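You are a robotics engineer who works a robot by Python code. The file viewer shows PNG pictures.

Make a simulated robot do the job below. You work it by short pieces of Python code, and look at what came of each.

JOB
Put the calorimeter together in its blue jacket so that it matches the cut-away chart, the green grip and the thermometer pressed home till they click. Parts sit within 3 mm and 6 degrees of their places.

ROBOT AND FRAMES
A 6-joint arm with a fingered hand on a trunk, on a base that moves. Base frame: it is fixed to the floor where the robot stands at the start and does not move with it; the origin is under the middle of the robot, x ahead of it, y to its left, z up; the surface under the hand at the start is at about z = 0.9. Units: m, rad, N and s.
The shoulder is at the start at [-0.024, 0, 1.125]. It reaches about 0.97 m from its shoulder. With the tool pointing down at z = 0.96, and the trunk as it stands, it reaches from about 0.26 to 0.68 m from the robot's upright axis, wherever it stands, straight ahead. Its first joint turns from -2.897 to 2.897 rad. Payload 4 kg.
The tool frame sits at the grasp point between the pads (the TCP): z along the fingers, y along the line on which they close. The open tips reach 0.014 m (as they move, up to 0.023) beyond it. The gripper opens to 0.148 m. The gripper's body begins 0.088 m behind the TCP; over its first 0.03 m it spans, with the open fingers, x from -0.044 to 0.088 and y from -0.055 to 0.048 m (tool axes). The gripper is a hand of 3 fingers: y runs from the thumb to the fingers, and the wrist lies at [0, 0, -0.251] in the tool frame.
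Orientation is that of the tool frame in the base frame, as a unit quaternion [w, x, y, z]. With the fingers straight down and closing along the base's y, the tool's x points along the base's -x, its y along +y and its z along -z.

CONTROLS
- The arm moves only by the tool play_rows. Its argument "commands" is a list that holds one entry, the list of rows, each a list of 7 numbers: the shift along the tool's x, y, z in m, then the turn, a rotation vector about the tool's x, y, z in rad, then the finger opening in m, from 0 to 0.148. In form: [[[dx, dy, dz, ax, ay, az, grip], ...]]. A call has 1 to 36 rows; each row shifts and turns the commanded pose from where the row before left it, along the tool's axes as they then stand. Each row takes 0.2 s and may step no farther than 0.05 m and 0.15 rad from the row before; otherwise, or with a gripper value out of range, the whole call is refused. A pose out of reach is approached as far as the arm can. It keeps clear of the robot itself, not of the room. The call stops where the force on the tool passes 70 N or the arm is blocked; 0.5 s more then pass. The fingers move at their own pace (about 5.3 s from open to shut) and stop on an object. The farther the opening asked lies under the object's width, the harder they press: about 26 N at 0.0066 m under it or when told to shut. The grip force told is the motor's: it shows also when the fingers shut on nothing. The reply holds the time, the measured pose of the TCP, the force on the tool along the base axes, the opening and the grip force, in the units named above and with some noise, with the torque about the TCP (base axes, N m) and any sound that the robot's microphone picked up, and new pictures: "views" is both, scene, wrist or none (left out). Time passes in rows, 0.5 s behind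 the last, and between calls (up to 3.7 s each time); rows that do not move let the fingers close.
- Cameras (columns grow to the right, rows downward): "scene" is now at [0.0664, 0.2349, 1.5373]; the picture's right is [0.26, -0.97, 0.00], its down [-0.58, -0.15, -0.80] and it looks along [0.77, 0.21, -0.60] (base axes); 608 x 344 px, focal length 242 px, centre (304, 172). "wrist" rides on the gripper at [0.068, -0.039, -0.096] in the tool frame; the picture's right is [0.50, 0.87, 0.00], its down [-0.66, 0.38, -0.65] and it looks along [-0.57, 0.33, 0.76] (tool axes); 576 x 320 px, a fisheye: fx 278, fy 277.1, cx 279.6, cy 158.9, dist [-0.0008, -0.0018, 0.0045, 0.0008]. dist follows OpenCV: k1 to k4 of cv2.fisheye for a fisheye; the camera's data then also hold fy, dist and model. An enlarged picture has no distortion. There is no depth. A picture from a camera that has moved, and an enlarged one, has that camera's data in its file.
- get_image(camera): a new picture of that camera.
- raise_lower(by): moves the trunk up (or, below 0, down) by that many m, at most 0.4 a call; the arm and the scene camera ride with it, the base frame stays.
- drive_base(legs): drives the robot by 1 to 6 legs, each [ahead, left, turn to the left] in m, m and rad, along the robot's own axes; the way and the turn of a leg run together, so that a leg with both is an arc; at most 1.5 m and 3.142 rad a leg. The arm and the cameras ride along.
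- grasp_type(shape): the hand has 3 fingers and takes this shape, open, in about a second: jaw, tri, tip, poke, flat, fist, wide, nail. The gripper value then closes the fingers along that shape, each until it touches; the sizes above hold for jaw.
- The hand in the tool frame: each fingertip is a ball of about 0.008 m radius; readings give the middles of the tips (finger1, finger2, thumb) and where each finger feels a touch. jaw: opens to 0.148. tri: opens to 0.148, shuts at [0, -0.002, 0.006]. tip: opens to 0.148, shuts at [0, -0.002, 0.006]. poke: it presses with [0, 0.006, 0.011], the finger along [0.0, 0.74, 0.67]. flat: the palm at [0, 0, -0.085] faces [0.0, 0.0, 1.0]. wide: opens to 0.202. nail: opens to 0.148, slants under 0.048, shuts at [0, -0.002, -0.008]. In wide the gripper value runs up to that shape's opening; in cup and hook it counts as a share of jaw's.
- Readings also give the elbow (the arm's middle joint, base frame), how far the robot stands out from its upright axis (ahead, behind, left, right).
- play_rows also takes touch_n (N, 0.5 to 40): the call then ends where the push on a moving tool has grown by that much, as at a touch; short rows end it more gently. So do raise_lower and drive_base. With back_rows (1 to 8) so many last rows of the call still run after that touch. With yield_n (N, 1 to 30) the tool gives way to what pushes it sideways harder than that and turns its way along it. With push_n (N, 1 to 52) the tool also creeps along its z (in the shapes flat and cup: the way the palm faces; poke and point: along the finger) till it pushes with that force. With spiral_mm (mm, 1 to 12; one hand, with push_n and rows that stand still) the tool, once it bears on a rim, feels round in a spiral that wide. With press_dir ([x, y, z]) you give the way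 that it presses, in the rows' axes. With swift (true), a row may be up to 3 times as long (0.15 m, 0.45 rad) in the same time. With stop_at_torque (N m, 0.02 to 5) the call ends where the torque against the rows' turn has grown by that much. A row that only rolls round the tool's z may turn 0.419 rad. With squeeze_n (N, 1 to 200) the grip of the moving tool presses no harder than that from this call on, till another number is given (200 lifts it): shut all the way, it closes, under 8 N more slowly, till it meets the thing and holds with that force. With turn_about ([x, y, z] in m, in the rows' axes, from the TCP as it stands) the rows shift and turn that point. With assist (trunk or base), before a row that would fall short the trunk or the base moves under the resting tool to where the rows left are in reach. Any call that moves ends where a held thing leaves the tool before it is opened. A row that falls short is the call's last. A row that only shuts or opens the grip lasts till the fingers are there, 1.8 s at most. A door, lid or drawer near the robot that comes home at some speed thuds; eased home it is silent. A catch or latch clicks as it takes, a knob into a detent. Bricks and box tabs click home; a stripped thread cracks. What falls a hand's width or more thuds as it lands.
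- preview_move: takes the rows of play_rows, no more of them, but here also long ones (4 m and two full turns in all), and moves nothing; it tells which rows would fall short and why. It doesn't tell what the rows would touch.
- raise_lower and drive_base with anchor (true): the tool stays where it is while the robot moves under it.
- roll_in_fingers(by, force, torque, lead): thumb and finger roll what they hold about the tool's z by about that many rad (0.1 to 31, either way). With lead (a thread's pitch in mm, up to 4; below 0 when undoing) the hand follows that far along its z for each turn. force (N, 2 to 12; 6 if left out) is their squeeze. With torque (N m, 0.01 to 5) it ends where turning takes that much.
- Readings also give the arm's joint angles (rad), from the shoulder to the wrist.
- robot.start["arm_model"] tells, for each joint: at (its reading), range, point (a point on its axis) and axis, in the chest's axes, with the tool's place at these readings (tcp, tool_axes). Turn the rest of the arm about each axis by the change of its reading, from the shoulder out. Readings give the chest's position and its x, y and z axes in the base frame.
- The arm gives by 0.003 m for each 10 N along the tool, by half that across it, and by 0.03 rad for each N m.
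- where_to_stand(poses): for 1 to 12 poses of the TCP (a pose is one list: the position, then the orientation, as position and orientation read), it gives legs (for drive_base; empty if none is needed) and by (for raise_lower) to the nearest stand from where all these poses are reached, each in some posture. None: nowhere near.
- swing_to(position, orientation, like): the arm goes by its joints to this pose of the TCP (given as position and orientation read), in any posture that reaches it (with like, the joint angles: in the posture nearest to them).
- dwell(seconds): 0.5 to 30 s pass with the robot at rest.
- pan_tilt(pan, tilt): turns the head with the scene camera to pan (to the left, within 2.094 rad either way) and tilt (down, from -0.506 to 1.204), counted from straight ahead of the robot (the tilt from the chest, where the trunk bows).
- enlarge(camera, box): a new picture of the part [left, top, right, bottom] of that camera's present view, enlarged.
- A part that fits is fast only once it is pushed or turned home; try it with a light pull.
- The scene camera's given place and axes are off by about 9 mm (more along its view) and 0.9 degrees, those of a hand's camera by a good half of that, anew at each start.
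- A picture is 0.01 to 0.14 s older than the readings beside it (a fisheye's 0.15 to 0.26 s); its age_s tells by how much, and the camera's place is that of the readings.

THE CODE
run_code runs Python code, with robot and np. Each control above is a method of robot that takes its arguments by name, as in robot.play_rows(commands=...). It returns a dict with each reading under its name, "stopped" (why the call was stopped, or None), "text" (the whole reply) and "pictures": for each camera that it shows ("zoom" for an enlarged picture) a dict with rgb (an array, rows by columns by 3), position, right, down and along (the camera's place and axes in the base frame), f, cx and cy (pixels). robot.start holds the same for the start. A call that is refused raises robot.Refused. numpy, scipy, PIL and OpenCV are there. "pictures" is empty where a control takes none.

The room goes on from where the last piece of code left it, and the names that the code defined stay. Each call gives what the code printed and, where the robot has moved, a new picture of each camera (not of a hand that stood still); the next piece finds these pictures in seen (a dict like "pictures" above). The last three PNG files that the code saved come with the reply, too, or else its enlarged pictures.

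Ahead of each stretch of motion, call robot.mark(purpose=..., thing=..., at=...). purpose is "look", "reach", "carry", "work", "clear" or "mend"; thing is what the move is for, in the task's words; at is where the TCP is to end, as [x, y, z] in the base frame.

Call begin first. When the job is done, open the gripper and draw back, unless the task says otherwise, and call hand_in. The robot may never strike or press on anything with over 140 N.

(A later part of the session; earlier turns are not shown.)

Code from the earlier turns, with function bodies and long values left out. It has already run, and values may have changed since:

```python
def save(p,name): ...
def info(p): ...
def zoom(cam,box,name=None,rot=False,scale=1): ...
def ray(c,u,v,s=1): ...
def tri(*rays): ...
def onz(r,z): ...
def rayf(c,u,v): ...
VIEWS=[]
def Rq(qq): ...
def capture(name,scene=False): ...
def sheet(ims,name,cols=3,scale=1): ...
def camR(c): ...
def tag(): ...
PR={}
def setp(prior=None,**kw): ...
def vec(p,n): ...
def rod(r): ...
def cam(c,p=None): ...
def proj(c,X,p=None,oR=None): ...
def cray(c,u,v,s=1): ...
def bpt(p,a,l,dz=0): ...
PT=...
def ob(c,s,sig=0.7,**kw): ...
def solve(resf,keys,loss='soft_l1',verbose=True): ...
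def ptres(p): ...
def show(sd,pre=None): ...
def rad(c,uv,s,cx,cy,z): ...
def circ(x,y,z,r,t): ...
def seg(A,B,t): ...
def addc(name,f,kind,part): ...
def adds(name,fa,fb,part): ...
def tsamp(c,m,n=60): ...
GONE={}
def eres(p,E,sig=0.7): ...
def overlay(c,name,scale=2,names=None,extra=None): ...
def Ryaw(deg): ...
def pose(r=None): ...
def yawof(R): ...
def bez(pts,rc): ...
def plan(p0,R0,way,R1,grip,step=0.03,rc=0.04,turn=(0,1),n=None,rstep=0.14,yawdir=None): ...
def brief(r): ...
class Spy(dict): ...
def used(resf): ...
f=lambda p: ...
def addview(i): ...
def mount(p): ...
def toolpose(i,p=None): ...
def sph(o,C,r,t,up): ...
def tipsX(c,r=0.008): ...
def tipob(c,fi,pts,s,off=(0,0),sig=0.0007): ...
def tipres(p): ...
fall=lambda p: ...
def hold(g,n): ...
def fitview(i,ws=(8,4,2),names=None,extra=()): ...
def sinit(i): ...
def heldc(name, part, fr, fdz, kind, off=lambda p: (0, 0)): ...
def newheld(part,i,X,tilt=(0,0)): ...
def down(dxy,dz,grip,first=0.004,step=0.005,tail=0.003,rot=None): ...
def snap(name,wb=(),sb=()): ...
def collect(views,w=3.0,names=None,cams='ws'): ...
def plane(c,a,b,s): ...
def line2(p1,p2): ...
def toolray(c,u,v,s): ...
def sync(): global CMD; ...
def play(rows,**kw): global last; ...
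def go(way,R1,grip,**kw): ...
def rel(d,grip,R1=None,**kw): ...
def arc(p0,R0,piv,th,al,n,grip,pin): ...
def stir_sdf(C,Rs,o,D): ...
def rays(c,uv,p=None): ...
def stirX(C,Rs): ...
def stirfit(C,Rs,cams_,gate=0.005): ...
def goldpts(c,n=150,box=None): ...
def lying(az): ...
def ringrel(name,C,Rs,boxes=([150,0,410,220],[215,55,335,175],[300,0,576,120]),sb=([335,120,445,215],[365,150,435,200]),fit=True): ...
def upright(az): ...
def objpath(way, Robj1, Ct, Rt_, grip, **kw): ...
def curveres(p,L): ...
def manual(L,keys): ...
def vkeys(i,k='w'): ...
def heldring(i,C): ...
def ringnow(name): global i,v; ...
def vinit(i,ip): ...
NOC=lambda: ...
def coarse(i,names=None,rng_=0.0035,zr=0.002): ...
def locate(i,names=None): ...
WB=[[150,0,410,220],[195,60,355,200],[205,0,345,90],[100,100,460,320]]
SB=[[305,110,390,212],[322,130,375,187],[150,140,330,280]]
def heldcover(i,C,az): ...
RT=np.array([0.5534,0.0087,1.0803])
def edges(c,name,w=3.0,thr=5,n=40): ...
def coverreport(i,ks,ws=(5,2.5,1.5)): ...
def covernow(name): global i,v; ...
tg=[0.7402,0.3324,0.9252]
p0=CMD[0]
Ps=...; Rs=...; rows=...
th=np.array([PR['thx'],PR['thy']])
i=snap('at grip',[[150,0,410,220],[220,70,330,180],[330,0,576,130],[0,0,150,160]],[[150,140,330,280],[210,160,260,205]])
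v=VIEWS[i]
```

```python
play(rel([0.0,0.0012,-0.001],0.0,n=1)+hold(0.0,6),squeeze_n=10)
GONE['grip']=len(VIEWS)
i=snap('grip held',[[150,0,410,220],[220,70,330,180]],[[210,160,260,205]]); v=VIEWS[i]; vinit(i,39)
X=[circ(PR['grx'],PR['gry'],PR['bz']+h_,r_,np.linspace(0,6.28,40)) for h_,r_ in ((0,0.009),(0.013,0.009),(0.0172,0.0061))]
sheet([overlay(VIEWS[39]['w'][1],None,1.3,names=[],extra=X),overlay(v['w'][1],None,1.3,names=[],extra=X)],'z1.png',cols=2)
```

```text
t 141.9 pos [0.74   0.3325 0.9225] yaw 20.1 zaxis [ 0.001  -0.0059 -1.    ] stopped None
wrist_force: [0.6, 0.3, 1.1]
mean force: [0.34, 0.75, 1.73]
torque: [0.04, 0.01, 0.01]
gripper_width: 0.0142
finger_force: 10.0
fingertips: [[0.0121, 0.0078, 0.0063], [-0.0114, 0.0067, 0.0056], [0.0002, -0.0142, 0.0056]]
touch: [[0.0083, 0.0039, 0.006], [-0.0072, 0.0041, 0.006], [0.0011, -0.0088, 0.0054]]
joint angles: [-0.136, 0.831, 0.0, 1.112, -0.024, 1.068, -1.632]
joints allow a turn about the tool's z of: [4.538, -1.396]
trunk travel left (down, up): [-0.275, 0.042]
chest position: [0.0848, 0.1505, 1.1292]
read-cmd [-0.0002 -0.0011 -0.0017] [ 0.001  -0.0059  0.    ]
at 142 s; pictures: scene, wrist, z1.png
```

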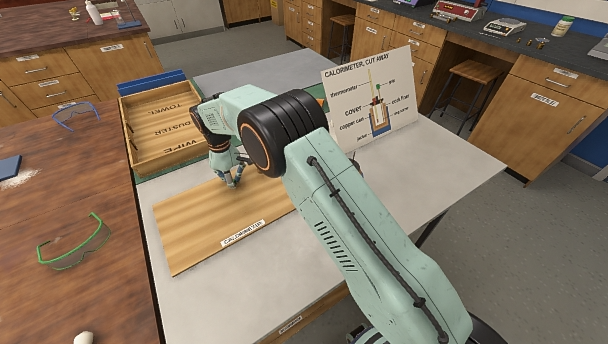

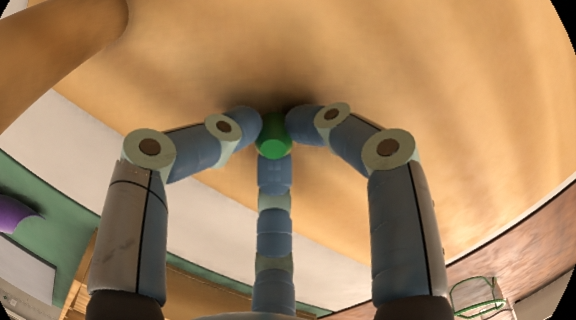

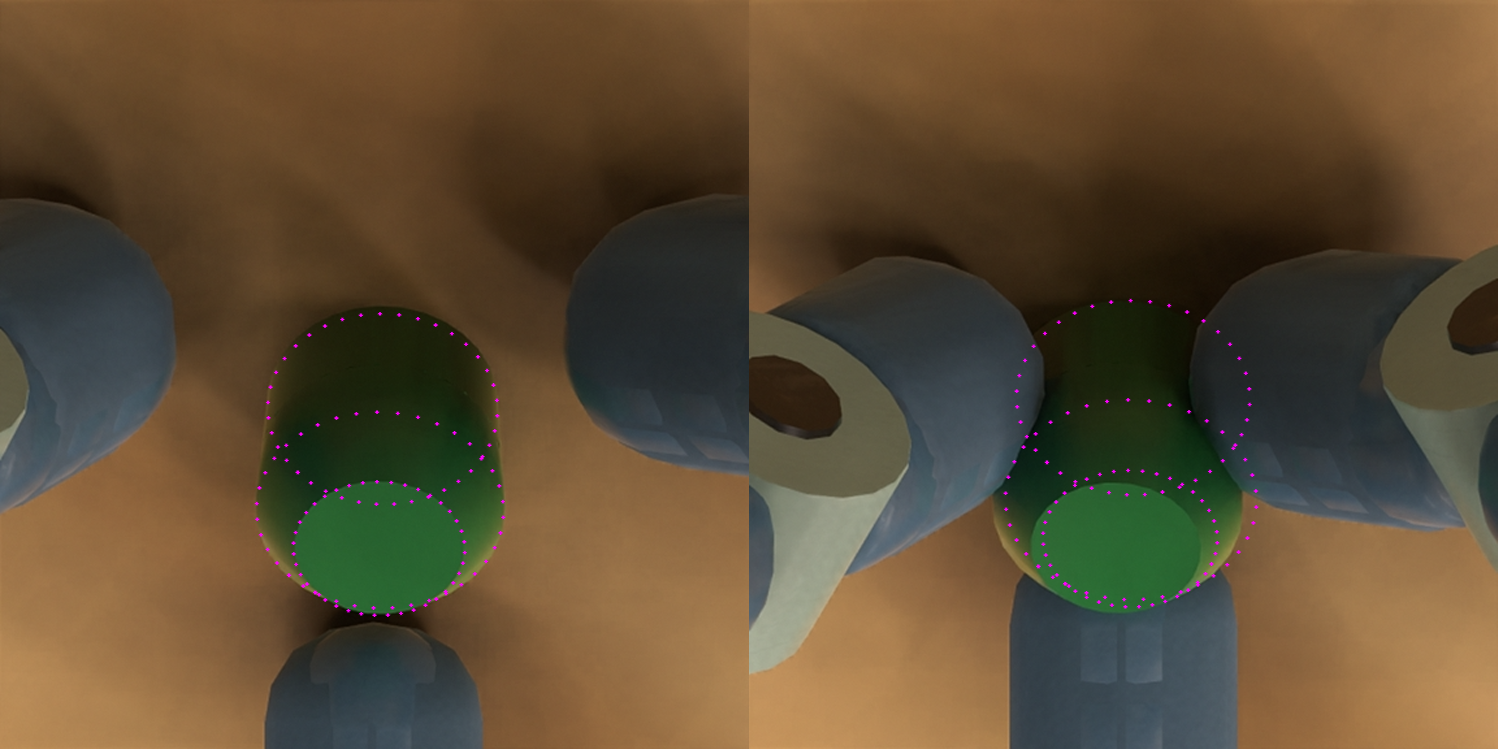

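```python
tg=[0.5537,0.0078,1.103]
robot.mark(purpose='carry',thing='green grip',at=[tg[0],tg[1],1.09])
p0=CMD[0]
rows,Ps,Rs=plan(CMD[0],CMD[1],[[p0[0],p0[1],0.99],[0.625,0.27,1.09],[tg[0],tg[1],1.145],tg],Ryaw(52),0.0,rc=[0.04,0.08,0.028],step=0.03,turn=(0.35,0.85))
print(len(rows),robot.preview_move(commands=[rows])['text'])
print('min dist TCP',np.min(np.linalg.norm(Ps[:,:2]-th,axis=1)),'cam',min(np.linalg.norm((p+R@[0.09,-0.052,-0.1])[:2]-th) for p,R in zip(Ps,Rs)))
play(rows+hold(0.0,3))
WB=[[150,0,410,220],[222,65,326,169],[190,0,360,110],[100,100,460,320]]; SB=[[305,110,390,212],[330,128,378,172],[150,140,330,280],[322,145,372,190]]
i=snap('grip over rod',WB,SB); v=VIEWS[i]
for k in 'obhg': GONE['h38'+k]=999
GONE['l2o']=999
locate(i)
overlay(v['w'][1],'z1.png',1.5,extra=[RT]); overlay(v['w'][2],'z2.png',1.5); overlay(v['s'][1],'z3.png',2,extra=[RT]);
```

```text
21 every row is in reach
fingertips at the last pose, as now bent (base frame): [[0.541, 0.002, 1.097], [0.556, 0.021, 1.097], [0.565, -0.001, 1.098]]
min dist TCP 0.09761208316523635 cam 0.08712757093624059
t 146.8 pos [0.5532 0.0075 1.104 ] yaw 51.8 zaxis [-0.0009 -0.0027 -1.    ] stopped None
wrist_force: [0.6, -0.8, -0.2]
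mean force: [0.18, 0.2, -0.22]
torque: [0.02, -0.01, 0.01]
gripper_width: 0.0142
finger_force: 9.8
fingertips: [[0.0121, 0.0078, 0.0063], [-0.0125, 0.0069, 0.0049], [-0.0001, -0.0151, 0.007]]
touch: [[0.0091, 0.0032, 0.0053], [-0.0067, 0.0037, 0.0051], [0.0014, -0.0089, 0.0048]]
joint angles: [0.503, 0.154, 0.0, 1.763, 0.068, 1.11, -2.859]
joints allow a turn about the tool's z of: [5.76, 0.0]
trunk travel left (down, up): [-0.275, 0.042]
chest position: [0.0849, 0.1505, 1.1292]
read-cmd [-0.0005 -0.0003  0.001 ] [-0.0009 -0.0027  0.    ]
rms 0.46045080862271814 1370
view 41 true TCP [0.5538 0.0079 1.1043] minus read [0.0006 0.0004 0.0003] z axis [ 0.0005 -0.0019 -1.    ] yaw 51.78 ['CD', 'L1L2', 'L2L4', 'L3L1', 'L4L3', 'h38b', 'h38g', 'h38h', 'h38o', 'jb', 'jo2', 'l2o']
at 147 s; pictures: scene, wrist, z1.png, z2.png, z3.png
```

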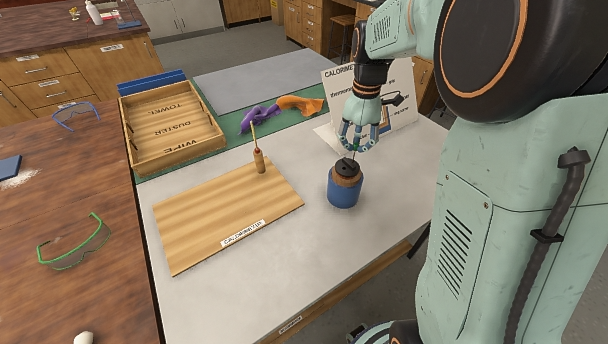

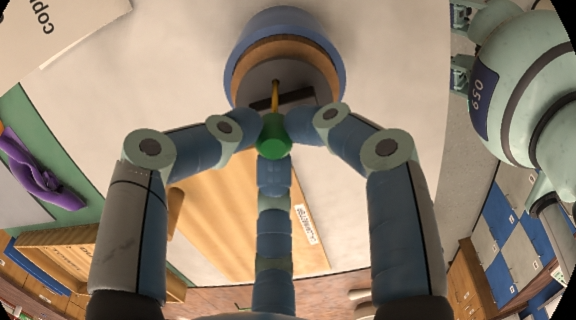

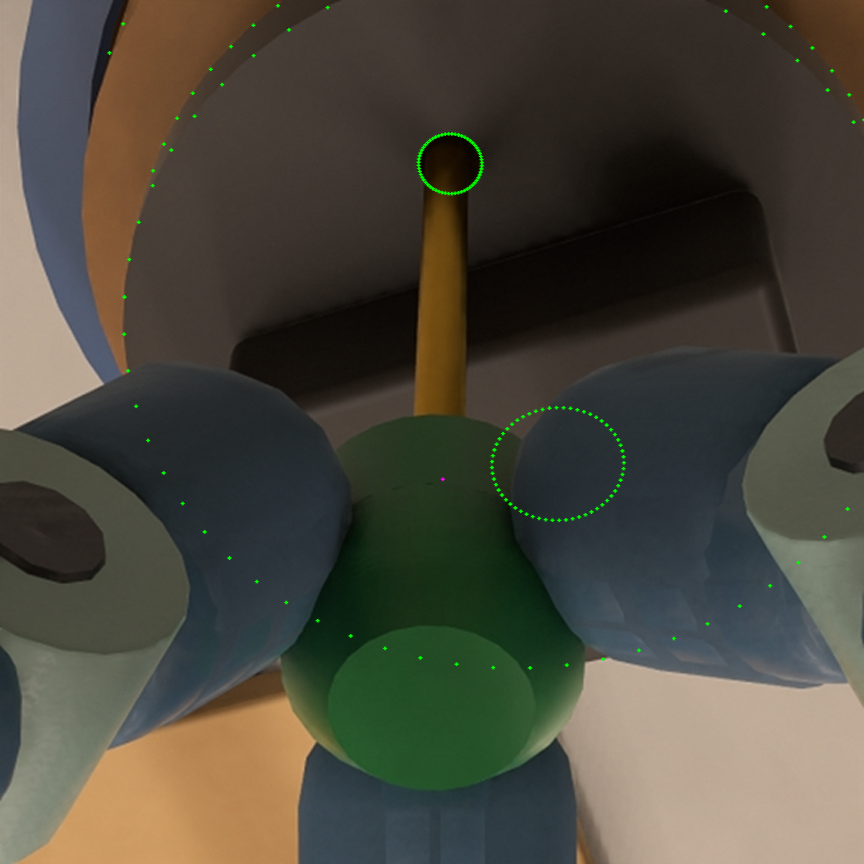

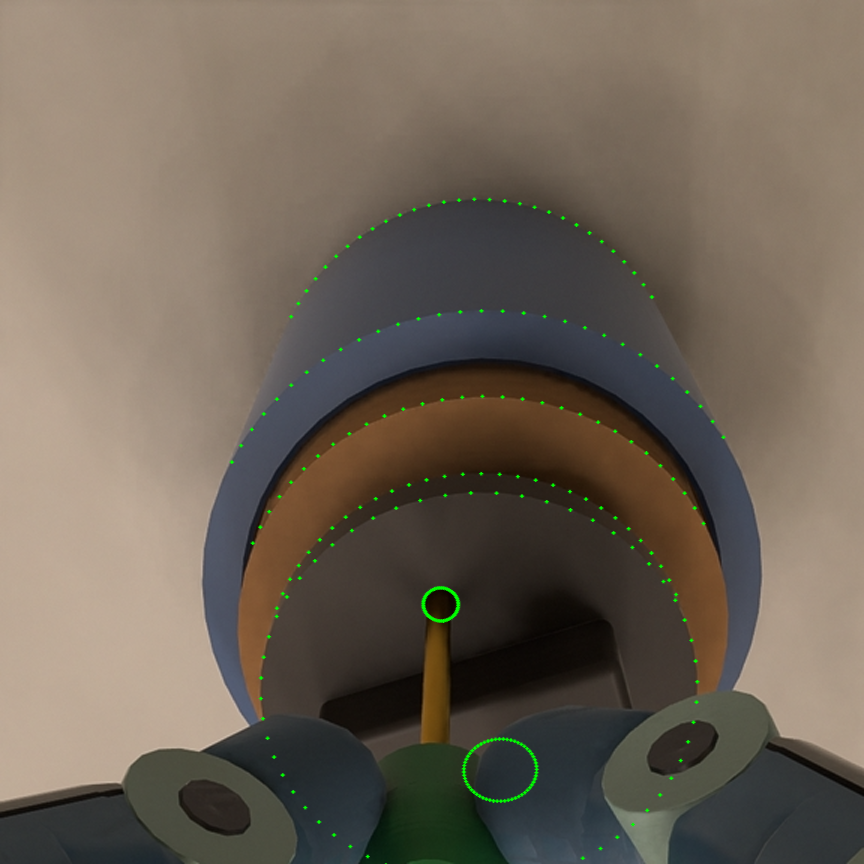

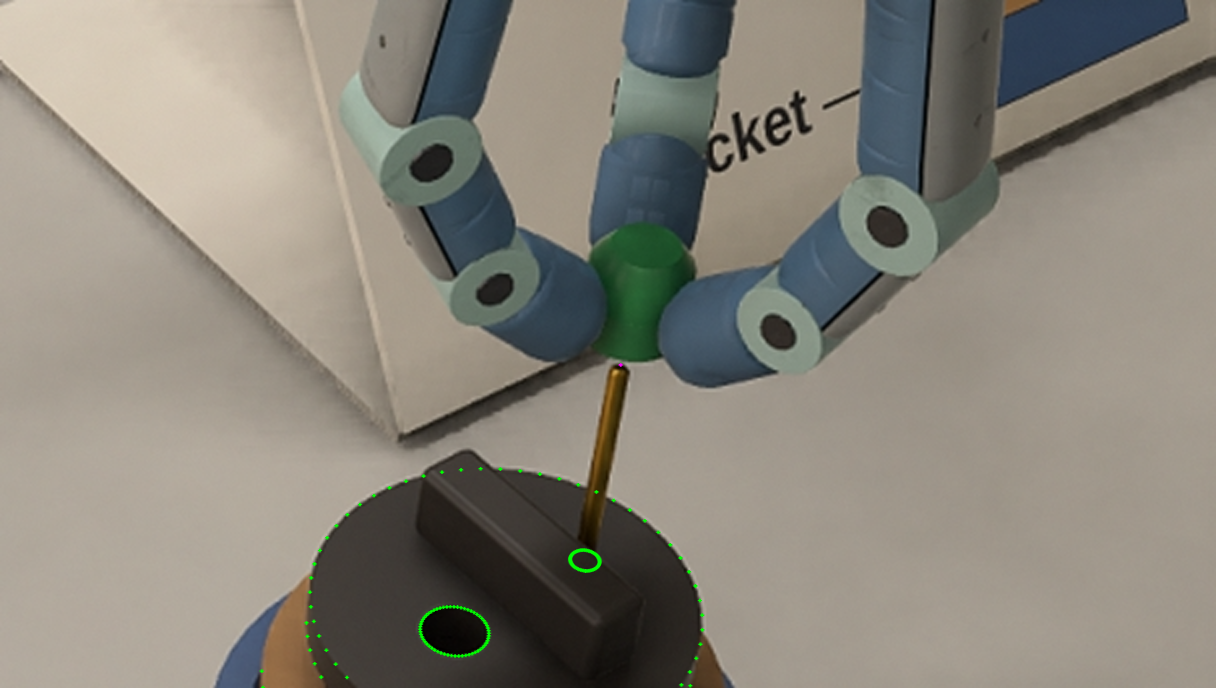

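```python
import inspect
v=VIEWS[41]
cw=v['w'][1]; cs=v['s'][1]
print(tri(cray(cw,431,708,1.5),cray(cs,648,246,2)))
print(toolpose(41))
print(RT, CMD)
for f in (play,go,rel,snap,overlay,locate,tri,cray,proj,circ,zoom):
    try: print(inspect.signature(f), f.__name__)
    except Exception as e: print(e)
print(WB,SB)
print({k:(round(float(x),4) if np.isscalar(x) else x) for k,x in PR.items()})
```

```text
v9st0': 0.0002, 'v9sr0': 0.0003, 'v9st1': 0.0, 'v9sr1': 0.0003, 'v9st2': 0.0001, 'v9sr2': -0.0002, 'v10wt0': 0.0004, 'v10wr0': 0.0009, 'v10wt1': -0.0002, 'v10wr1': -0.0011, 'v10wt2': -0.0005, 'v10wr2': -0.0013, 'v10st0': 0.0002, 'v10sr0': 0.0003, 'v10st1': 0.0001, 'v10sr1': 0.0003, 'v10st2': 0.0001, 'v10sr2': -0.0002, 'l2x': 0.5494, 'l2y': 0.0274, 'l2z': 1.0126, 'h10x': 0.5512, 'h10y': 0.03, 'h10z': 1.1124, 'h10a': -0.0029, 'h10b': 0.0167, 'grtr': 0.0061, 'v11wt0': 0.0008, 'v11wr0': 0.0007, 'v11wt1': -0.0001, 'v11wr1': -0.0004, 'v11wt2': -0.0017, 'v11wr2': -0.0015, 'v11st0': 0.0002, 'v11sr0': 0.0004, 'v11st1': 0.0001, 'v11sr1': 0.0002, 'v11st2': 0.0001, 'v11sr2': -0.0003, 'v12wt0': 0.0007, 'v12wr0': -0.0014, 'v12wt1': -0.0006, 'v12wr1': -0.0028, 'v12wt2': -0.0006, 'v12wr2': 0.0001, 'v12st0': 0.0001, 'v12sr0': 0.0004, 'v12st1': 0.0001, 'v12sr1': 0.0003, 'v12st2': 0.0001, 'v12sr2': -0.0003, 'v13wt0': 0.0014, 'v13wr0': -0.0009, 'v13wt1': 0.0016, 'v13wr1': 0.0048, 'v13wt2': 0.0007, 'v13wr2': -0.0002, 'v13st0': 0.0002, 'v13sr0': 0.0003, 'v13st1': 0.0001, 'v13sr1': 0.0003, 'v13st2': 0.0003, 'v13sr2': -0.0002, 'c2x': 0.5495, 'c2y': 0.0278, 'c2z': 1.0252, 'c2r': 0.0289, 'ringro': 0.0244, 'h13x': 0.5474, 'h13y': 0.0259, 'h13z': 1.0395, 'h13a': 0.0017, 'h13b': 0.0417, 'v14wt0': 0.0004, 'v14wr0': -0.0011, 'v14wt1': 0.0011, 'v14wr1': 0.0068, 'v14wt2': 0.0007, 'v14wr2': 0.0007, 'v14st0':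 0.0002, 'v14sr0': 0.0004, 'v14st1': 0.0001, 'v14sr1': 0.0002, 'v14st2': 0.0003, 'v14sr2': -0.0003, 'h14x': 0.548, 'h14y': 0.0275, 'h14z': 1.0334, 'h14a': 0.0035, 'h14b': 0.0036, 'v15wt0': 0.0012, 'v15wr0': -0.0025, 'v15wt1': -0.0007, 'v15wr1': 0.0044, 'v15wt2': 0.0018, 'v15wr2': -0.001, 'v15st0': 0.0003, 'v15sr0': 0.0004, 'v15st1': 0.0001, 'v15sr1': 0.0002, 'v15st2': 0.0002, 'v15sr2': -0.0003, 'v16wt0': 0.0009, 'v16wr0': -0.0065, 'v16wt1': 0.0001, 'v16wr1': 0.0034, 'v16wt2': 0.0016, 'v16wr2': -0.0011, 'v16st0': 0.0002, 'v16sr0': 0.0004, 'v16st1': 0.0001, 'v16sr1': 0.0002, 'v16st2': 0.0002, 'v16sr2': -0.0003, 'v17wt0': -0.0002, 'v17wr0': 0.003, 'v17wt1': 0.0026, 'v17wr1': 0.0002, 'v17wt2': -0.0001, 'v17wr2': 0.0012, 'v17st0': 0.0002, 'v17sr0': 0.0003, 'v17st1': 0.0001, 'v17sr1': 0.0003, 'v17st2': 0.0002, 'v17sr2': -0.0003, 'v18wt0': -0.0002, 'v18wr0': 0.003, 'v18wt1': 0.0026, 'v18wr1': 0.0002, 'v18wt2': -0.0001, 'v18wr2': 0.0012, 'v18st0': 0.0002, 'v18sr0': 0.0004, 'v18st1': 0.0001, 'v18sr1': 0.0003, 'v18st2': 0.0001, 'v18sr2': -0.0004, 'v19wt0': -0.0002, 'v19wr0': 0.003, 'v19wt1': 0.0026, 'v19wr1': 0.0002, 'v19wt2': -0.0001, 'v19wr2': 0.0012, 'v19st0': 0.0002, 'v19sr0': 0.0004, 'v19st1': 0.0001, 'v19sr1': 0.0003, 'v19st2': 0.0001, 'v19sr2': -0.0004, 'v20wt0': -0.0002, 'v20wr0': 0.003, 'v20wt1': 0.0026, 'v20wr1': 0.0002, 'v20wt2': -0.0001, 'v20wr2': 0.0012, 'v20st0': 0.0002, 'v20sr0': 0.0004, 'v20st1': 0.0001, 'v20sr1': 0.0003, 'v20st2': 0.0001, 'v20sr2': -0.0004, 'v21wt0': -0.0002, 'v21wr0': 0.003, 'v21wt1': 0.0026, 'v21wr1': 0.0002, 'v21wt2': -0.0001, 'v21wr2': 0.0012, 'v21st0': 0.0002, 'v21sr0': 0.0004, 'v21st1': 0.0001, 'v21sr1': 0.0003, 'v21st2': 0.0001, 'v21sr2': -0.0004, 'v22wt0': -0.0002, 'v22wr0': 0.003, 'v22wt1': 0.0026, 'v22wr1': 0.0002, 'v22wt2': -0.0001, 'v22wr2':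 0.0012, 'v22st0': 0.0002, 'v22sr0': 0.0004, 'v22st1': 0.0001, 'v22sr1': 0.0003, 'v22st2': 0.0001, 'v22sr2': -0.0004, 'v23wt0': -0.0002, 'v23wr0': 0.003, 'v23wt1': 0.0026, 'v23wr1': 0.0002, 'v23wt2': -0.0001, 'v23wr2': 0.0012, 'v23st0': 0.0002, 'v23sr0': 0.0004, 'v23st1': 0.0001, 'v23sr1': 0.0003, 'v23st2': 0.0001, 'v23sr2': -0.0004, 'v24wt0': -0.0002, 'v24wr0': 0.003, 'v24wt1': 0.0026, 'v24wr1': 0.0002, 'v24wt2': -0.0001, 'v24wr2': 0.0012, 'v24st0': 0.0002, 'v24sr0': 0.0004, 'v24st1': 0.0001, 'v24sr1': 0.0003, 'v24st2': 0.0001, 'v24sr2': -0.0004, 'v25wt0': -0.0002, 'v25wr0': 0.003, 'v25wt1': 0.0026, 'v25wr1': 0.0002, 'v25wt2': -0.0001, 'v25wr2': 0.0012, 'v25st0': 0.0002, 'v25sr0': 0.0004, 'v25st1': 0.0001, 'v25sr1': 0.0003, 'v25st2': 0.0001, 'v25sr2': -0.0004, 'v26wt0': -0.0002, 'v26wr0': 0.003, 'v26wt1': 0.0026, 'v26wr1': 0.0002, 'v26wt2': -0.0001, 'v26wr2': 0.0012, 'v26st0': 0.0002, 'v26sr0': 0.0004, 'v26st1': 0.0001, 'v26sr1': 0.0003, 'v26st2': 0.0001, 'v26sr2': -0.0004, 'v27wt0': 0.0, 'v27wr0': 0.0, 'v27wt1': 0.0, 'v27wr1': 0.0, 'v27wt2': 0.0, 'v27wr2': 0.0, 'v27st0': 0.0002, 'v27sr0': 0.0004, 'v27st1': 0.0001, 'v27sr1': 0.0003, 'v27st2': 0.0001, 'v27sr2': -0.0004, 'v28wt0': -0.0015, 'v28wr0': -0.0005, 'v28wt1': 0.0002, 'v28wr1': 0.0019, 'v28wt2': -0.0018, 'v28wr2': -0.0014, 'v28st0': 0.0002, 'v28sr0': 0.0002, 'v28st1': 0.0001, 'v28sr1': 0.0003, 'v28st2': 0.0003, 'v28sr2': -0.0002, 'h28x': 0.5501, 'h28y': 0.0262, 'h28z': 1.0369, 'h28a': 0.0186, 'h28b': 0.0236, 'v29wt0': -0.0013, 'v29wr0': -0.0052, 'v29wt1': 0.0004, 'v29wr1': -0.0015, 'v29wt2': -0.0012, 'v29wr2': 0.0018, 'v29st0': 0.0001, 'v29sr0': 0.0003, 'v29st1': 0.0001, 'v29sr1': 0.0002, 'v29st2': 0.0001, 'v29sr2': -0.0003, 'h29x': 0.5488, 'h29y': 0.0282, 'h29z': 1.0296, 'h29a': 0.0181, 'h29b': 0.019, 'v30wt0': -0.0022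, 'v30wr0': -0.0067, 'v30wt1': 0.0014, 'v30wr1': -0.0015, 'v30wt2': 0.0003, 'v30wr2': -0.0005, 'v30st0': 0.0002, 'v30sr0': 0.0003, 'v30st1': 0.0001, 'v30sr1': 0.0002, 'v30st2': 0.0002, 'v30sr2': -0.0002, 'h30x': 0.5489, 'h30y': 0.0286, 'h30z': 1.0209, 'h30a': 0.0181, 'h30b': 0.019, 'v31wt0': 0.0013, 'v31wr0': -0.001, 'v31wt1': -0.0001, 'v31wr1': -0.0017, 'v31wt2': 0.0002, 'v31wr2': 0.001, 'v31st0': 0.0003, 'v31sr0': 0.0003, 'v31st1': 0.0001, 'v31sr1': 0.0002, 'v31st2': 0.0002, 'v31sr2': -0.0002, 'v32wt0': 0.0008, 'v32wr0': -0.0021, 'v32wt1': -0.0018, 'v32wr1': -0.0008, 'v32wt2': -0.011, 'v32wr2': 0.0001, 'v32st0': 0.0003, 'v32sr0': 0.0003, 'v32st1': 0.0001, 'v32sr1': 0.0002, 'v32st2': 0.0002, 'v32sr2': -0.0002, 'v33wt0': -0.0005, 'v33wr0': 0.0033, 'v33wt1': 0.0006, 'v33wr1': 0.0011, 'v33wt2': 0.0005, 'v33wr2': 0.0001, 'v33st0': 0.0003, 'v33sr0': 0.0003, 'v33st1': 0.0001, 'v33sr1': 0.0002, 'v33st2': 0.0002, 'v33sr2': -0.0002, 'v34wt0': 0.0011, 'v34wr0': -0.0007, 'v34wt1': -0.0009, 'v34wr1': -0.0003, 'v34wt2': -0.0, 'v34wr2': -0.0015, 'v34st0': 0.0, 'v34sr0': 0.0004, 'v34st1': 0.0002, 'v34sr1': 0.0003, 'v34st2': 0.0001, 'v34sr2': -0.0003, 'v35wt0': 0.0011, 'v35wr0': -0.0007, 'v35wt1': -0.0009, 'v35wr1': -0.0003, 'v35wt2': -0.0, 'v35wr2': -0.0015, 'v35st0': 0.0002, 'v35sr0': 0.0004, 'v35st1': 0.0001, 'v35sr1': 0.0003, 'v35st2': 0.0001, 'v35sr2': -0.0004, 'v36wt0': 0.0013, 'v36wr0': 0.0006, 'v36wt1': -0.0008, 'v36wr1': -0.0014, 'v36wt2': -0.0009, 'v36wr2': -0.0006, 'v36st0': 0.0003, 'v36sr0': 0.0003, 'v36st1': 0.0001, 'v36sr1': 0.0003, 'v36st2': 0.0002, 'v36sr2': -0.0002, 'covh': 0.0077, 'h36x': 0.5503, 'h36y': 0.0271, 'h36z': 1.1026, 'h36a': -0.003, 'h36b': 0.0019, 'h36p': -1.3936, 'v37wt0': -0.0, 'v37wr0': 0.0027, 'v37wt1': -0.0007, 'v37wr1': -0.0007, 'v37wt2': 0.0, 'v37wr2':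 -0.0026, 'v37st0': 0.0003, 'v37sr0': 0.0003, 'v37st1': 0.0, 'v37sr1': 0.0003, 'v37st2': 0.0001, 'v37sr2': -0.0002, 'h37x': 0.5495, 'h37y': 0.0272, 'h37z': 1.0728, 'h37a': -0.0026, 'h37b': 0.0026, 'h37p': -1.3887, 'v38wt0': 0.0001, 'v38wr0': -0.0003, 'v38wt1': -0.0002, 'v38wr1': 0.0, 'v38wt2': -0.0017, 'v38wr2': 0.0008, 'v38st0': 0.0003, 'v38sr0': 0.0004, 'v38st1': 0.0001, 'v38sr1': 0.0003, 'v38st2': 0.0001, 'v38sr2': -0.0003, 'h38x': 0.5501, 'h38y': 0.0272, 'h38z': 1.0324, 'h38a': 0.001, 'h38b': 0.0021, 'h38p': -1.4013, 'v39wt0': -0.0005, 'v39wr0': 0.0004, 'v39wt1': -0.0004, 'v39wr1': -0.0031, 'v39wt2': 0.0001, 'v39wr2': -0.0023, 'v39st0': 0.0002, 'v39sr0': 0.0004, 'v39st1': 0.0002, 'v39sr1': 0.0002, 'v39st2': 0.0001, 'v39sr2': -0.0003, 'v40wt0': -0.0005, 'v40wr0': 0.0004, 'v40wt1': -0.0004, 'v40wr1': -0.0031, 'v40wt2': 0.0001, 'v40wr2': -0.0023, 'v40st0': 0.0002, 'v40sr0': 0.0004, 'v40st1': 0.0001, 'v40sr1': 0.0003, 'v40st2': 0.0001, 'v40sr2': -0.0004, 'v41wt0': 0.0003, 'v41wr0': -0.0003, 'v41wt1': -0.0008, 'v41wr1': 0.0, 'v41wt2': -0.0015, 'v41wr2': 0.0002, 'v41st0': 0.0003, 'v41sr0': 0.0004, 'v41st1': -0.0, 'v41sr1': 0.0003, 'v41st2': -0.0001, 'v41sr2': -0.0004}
at 147 s; pictures: none, as the robot has not moved
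```

```python
print(tri(cray(cw,431,708,1.5),cray(cs,648,246,2)))
print(toolpose(41))
print(RT, CMD)
print(WB,SB)
print({k:(round(float(x),4)) for k,x in PR.items() if not (k[0] in 'vh' and k[1].isdigit())})
print(list(PT.keys()) if isinstance(PT,dict) else PT)
```

```text
(array([0.5536, 0.0075, 1.1064]), [0.0001, 0.0001])
(array([0.5538, 0.0079, 1.1043]), array([[-0.6187, -0.7856,  0.0005],
       [-0.7856,  0.6187, -0.0019],
       [ 0.0012, -0.0016, -1.    ]]))
[0.5534 0.0087 1.0803] [array([0.5537, 0.0078, 1.103 ]), array([[-0.6157, -0.788 , -0.    ],
       [-0.788 ,  0.6157, -0.    ],
       [ 0.    , -0.    , -1.    ]])]
[[150, 0, 410, 220], [222, 65, 326, 169], [190, 0, 360, 110], [100, 100, 460, 320]] [[305, 110, 390, 212], [330, 128, 378, 172], [150, 140, 330, 280], [322, 145, 372, 190]]
{'wt0': 0.0031, 'wr0': 0.0027, 'wt1': 0.0022, 'wr1': -0.0018, 'wt2': -0.0037, 'wr2': 0.0037, 'st0': -0.006, 'sr0': -0.0261, 'st1': -0.0031, 'sr1': -0.0139, 'st2': 0.003, 'sr2': 0.0042, 'bx': 0.6643, 'by': 0.3682, 'bz': 0.9086, 'ba': 0.1565, 'bw': 0.1985, 'bd': 0.1291, 'lx0': -0.124, 'lx1': -0.1081, 'ly0': -0.0648, 'ly1': 0.0651, 'rodx': 0.5642, 'rody': 0.4625, 'rodz': 1.053, 'holex': 0.6038, 'holey': 0.3457, 'covz': 0.9233, 'canx': 0.6968, 'cany': 0.4241, 'canz': 1.002, 'linx': 0.6675, 'liny': 0.2473, 'linz': 0.9995, 'thx': 0.7577, 'thy': 0.2317, 'colz': 1.0084, 'thz': 1.1151, 'grx': 0.7396, 'gry': 0.3325, 'grz': 0.9257, 'jx': 0.549, 'jy': 0.0279, 'jz': 0.9967, 'jro': 0.0508, 'jri': 0.0436, 'linro': 0.0423, 'linri': 0.0299, 'canro': 0.0285, 'covx': 0.6006, 'covy': 0.3644, 'covr': 0.0349, 'ringx': 0.5596, 'ringy': 0.4444, 'ringr': 0.0239, 'ringri': 0.0206, 'colr': 0.0085, 'bigx': 0.5987, 'bigy': 0.3762, 'bigr': 0.0061, 'holer': 0.0026, 'tz': 0.9, 'ringh': 0.003, 'tipr': 0.009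, 'tipdz': 0.0002, 'l2x': 0.5494, 'l2y': 0.0274, 'l2z': 1.0126, 'grtr': 0.0061, 'c2x': 0.5495, 'c2y': 0.0278, 'c2z': 1.0252, 'c2r': 0.0289, 'ringro': 0.0244, 'covh': 0.0077}
['A', 'B', 'C', 'D', 'L1', 'L2', 'L3', 'L4', 'rodtop', 'rodbase', 'hole', 'can', 'lin', 'col', 'th', 'grip', 'jack']
at 147 s; pictures: none, as the robot has not moved
```

```python
t=np.linspace(0,2*np.pi,40)
G=np.array([0.5536,0.0075,1.1064])
ex=list(circ(G[0],G[1],G[2],0.0061,t))+list(circ(G[0],G[1],G[2]-0.0177,0.009,t))+[np.array([RT[0],RT[1],z]) for z in np.linspace(1.033,1.0803,12)]
overlay(cw,'z1.png',1.5,names=[],extra=[np.array(ex)])
overlay(cs,'z2.png',2,names=[],extra=[np.array(ex)])
```

```text
at 147 s; pictures: z1.png, z2.png
```

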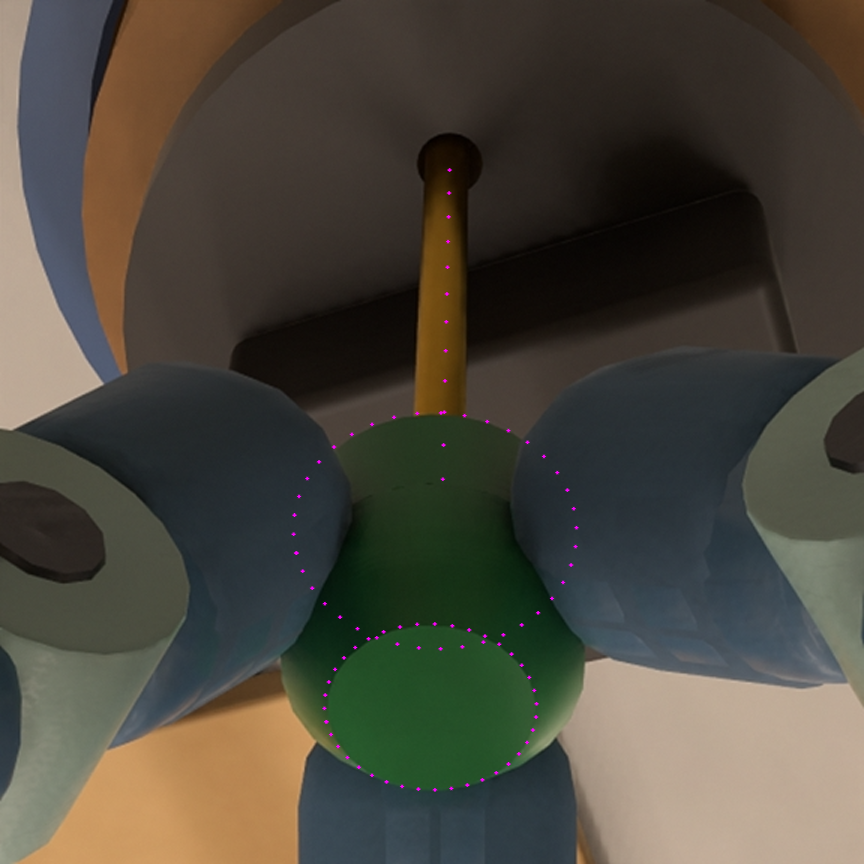

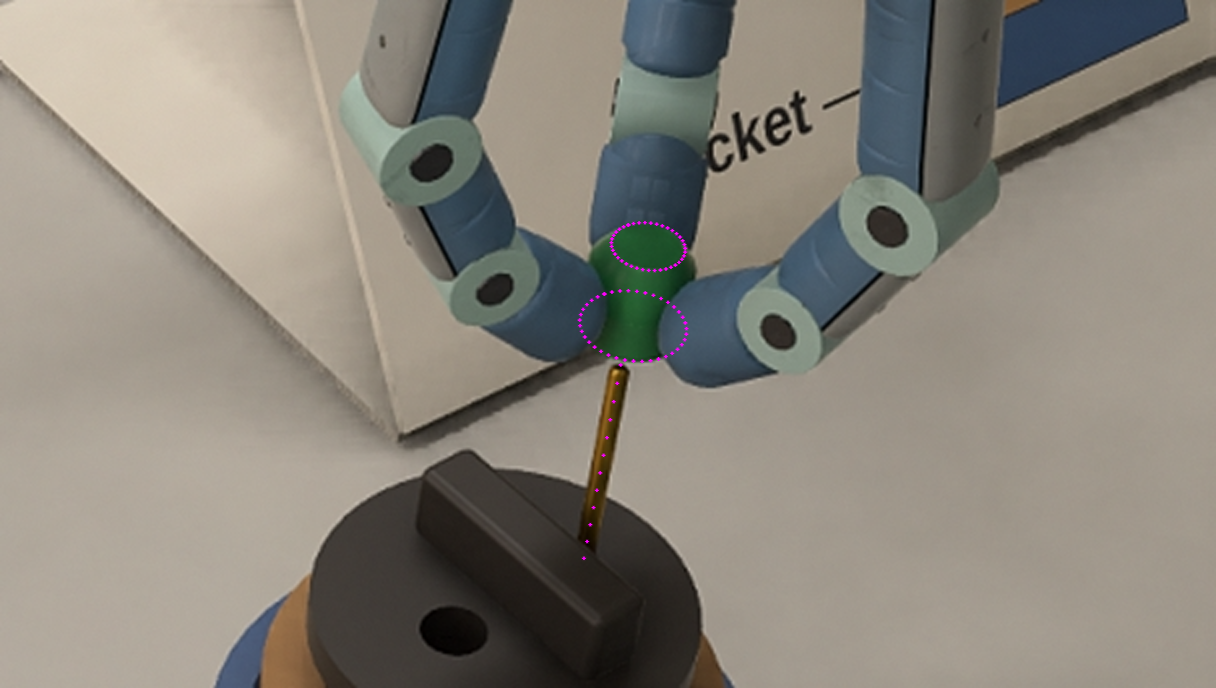

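```python
robot.mark(purpose="carry",thing="green grip",at=[0.5538,0.0087,1.088])
p0=CMD[0].copy()
rows,Ps,Rs=plan(p0,CMD[1],[p0+[0.0001,0.0009,-0.005],p0+[0.0001,0.0009,-0.017]],CMD[1],0.0,step=0.0015,rc=0.002)
print(len(rows))
r=play(rows,touch_n=3)
print(r['text'][-900:])
i=snap('grip2',[[222,65,326,169]],[[330,128,378,172]])
locate(i)
```

```text
15
t 150.2 pos [0.5537 0.0083 1.0867] yaw 51.8 zaxis [-0.0009 -0.0027 -1.    ] stopped None
wrist_force: [-0.1, 0.7, 1.5]
torque: [0.02, 0.04, 0.03]
gripper_width: 0.0147
finger_force: 10.2
fingertips: [[0.0121, 0.0078, 0.0063], [-0.0125, 0.0069, 0.0049], [-0.0001, -0.0151, 0.0041]]
touch: [[0.0084, 0.0029, 0.0063], [-0.0076, 0.0039, 0.0052], [0.0013, -0.0087, 0.0045]]
joint angles: [0.499, 0.171, 0.0, 1.791, 0.07, 1.063, -2.857]
joints allow a turn about the tool's z of: [5.76, 0.0]
trunk travel left (down, up): [-0.275, 0.042]
chest position: [0.0847, 0.1505, 1.1292]
heard: snap
read-cmd [-0.0001 -0.0004  0.0007] [-0.0009 -0.0027  0.    ]
t: 150.2
position: [0.5537, 0.0083, 1.0867]
orientation: [-0.001, -0.437, 0.899, -0.001]
wrist_force: [-0.1, 0.7, 1.5]
torque: [0.02, 0.04, 0.03]
gripper_width: 0.0147
finger_force: 10.2
shape: jaw
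fingertips: [[0.0121, 0.0078, 0.0063], [-0.0125, 0.0069, 0.0049], [-0.0001, -0.0151, 0.0041]]
touch: [[0.0084, 0.0029, 0.0063], [-0.0076, 0.0039, 0.0052], [0.0013, -0.0087, 0.0045]]
joint angles: [0.499, 0.171, 0.0, 1.791, 0.07, 1.063, -2.857]
elbow: [0.2579, 0.1262, 1.4732]
joints allow a turn about the tool's z of: [5.76, 0.0]
trunk travel left (down, up): [-0.275, 0.042]
robot x, y, heading: [0.1368, 0.1583, 0.145]
stands out: [0.446, 0.278, 0.36, 0.314]
chest position: [0.0847, 0.1505, 1.1292]
chest axes: [[0.9808, 0.1432, -0.1322], [-0.1444, 0.9895, 0.0], [0.1308, 0.0191, 0.9912]]
head pan, tilt: [-0.579, 0.799]
heard: snap
rms 0.4466088491168673 167
view 42 true TCP [0.554  0.0086 1.0871] minus read [0.0003 0.0003 0.0004] z axis [ 0.0005 -0.0015 -1.    ] yaw 51.70 ['h38b', 'h38g', 'h38h', 'h38o']
at 150 s; pictures: scene, wrist, 537_zoom.png, 538_zoom.png
```

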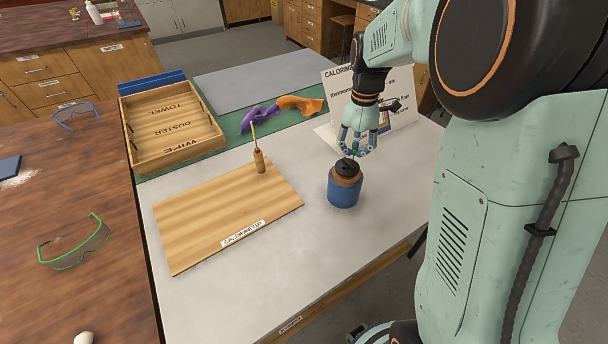

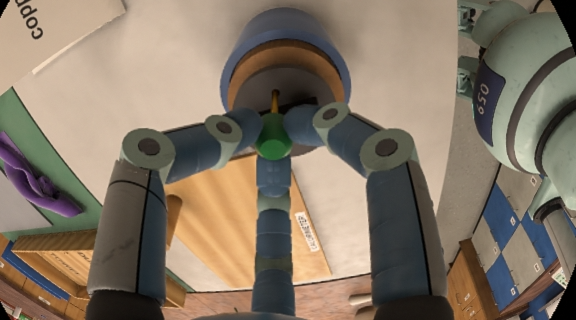

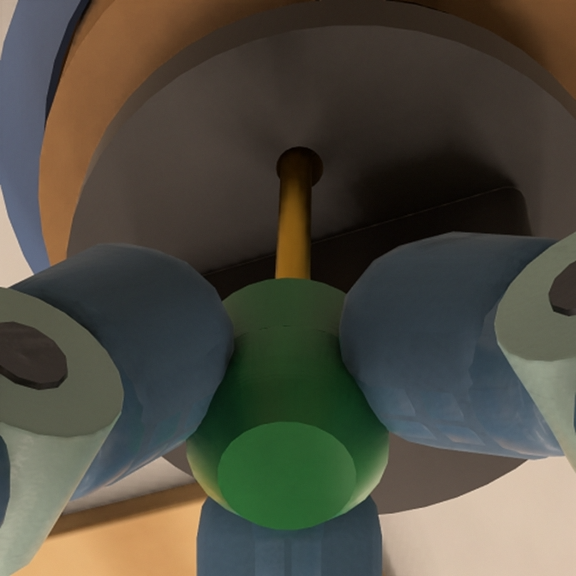

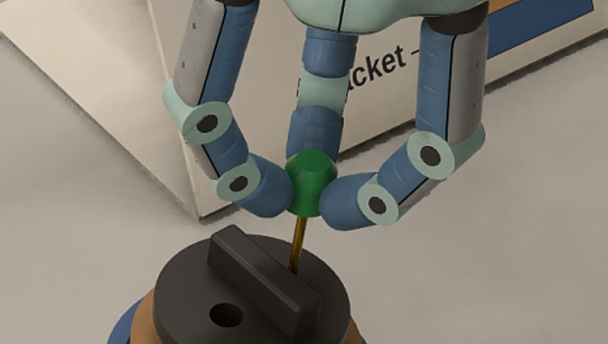

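```python
v=VIEWS[42]; cw=v['w'][0]; cs=v['s'][0]
print(tri(cray(cw,287,476,1),cray(cs,315,163,1)))
G=tri(cray(cw,287,476,1),cray(cs,315,163,1))[0]
ex=list(circ(G[0],G[1],G[2],0.0061,t))+list(circ(G[0],G[1],G[2]-0.0177,0.009,t))
overlay(cw,'z1.png',1.5,names=[],extra=[np.array(ex)])
overlay(cs,'z2.png',2,names=[],extra=[np.array(ex)])
```

```text
(array([0.5535, 0.0082, 1.0892]), [0.0004, 0.0004])
at 150 s; pictures: z1.png, z2.png
```

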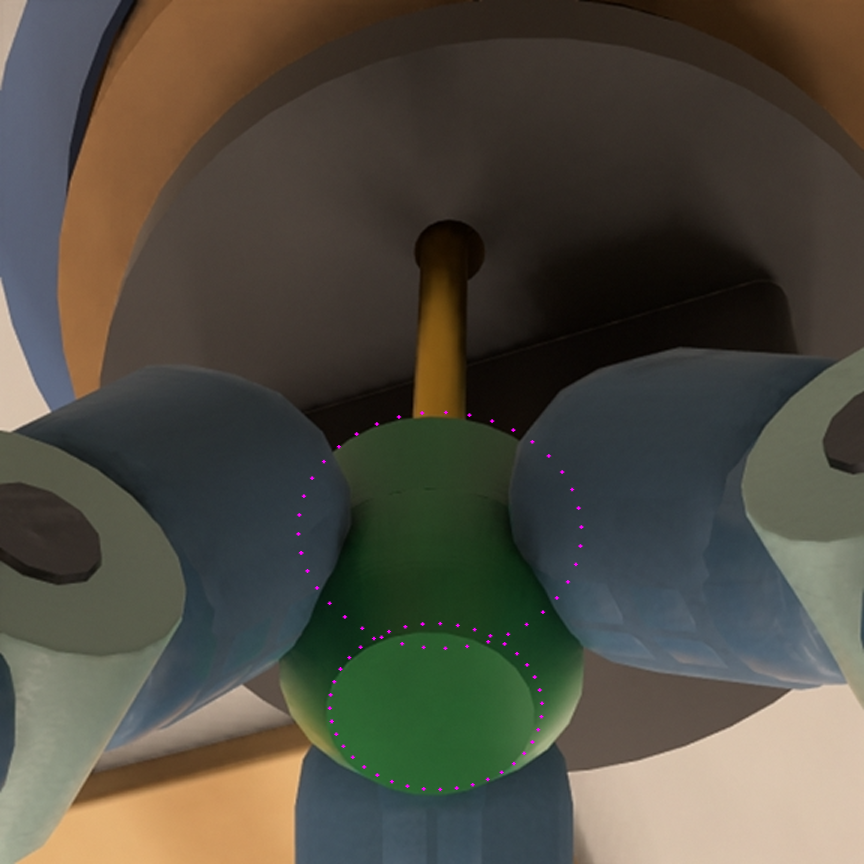

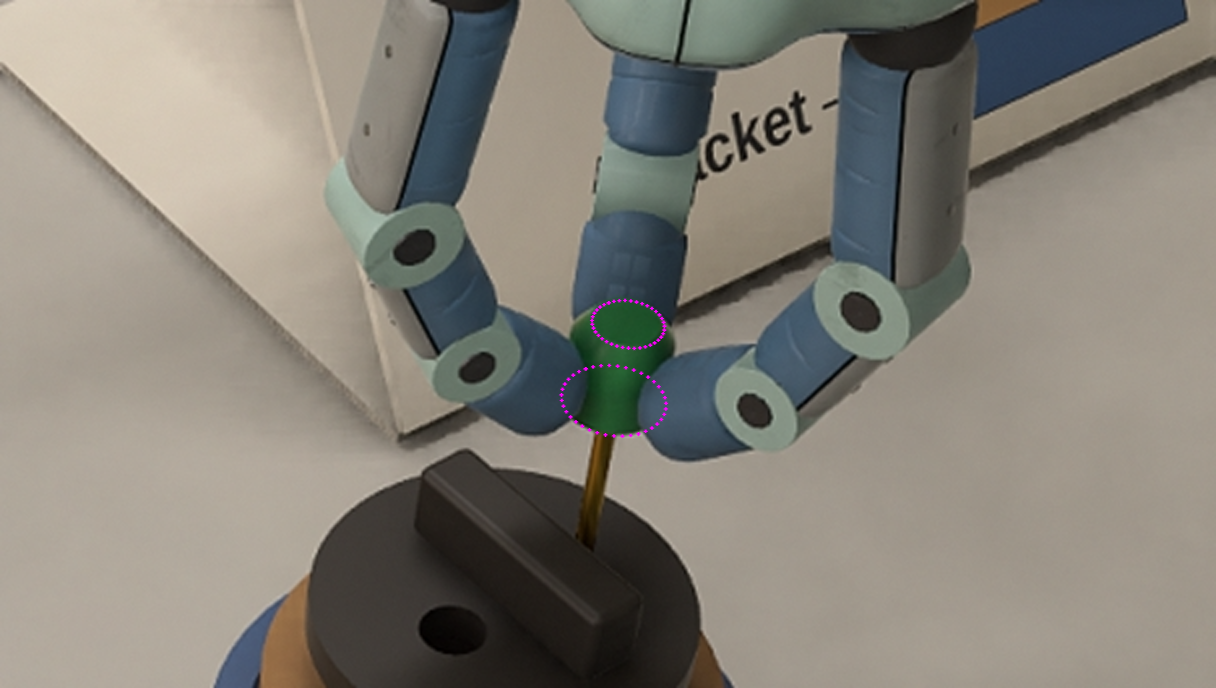

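```python
robot.mark(purpose="work",thing="green grip",at=[0.5538,0.0087,1.085])
r=play(rel([0,0,-0.0015],0.0,n=3)+hold(0.0,3)) if isinstance(rel.__call__,object) and False else None
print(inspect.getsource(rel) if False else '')
import dis
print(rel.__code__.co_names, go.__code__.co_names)
```

```text
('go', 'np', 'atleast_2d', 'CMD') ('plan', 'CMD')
at 150 s; pictures: none, as the robot has not moved
```

```python
robot.mark(purpose="work",thing="green grip",at=[0.5538,0.0087,1.0845])
rows=rel([0,0,-0.0015],0.0,n=3)
print(rows)
r=play(list(rows)+hold(0.0,2))
```

```text
[[-3.0207082985721867e-21, 6.095313498674302e-21, 0.00029999999999996696, 0.0, 0.0, 0.0, 0.0], [-9.062124895718795e-21, 1.8285940496027416e-20, 0.0009000000000001229, 0.0, 0.0, 0.0, 0.0], [-3.0207082985721867e-21, 6.095313498674302e-21, 0.00029999999999996696, 0.0, 0.0, 0.0, 0.0]]
t 151.3 pos [0.5535 0.0081 1.0865] yaw 51.8 zaxis [-0.0009 -0.0027 -1.    ] stopped None
wrist_force: [0.2, -1.5, 5.0]
mean force: [-0.1, -0.42, 5.33]
torque: [-0.03, -0.01, 0.02]
gripper_width: 0.0146
finger_force: 9.9
fingertips: [[0.0127, 0.0076, 0.0051], [-0.0119, 0.0061, 0.0066], [-0.0001, -0.0151, 0.0041]]
touch: [[0.0077, 0.0039, 0.006], [-0.0086, 0.0042, 0.0059], [0.0016, -0.0091, 0.0053]]
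joint angles: [0.499, 0.171, 0.0, 1.792, 0.07, 1.061, -2.859]
joints allow a turn about the tool's z of: [5.76, 0.0]
trunk travel left (down, up): [-0.275, 0.042]
chest position: [0.0846, 0.1506, 1.1292]
read-cmd [-0.0003 -0.0006  0.002 ] [-0.0009 -0.0027  0.    ]
at 151 s; pictures: scene, wrist
```

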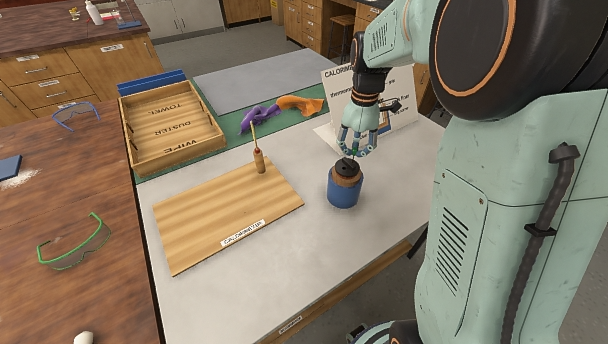

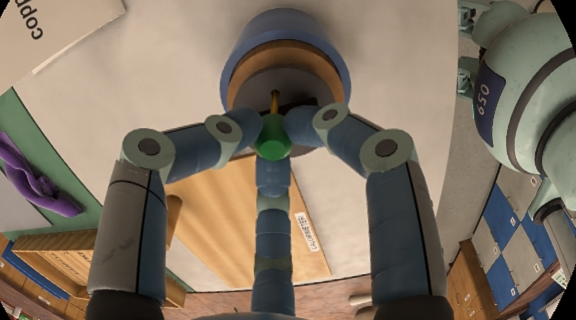

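```python
robot.mark(purpose="work",thing="green grip",at=[0.5538,0.0087,1.0985])
r=play(rel([0,0,0.014],0.0,n=5)+hold(0.0,2))
i=snap('grip3',[[222,65,326,169]],[[330,128,378,172]])
locate(i)
```

```text
t 152.8 pos [0.5541 0.0083 1.0987] yaw 51.8 zaxis [-0.0009 -0.0027 -1.    ] stopped None
wrist_force: [-0.8, -0.4, 0.0]
mean force: [0.13, -0.2, 0.2]
torque: [0.03, 0.01, 0.02]
gripper_width: 0.0133
finger_force: 9.8
fingertips: [[0.0127, 0.0076, 0.0051], [-0.0127, 0.007, 0.0067], [-0.0002, -0.014, 0.0059]]
touch: [[0.0073, 0.0041, 0.0066], [-0.0078, 0.0034, 0.006], [0.001, -0.0086, 0.006]]
joint angles: [0.499, 0.157, 0.0, 1.775, 0.068, 1.093, -2.855]
joints allow a turn about the tool's z of: [5.76, 0.0]
trunk travel left (down, up): [-0.275, 0.042]
chest position: [0.0849, 0.1505, 1.1292]
read-cmd [ 0.0003 -0.0004  0.0002] [-0.0009 -0.0027  0.    ]
rms 0.4409074977103856 170
view 43 true TCP [0.5537 0.0095 1.098 ] minus read [-0.0004  0.0012 -0.0007] z axis [ 0.0011 -0.0042 -1.    ] yaw 51.76 ['h38b', 'h38g', 'h38h', 'h38o']
at 153 s; pictures: scene, wrist, 543_zoom.png, 544_zoom.png
```

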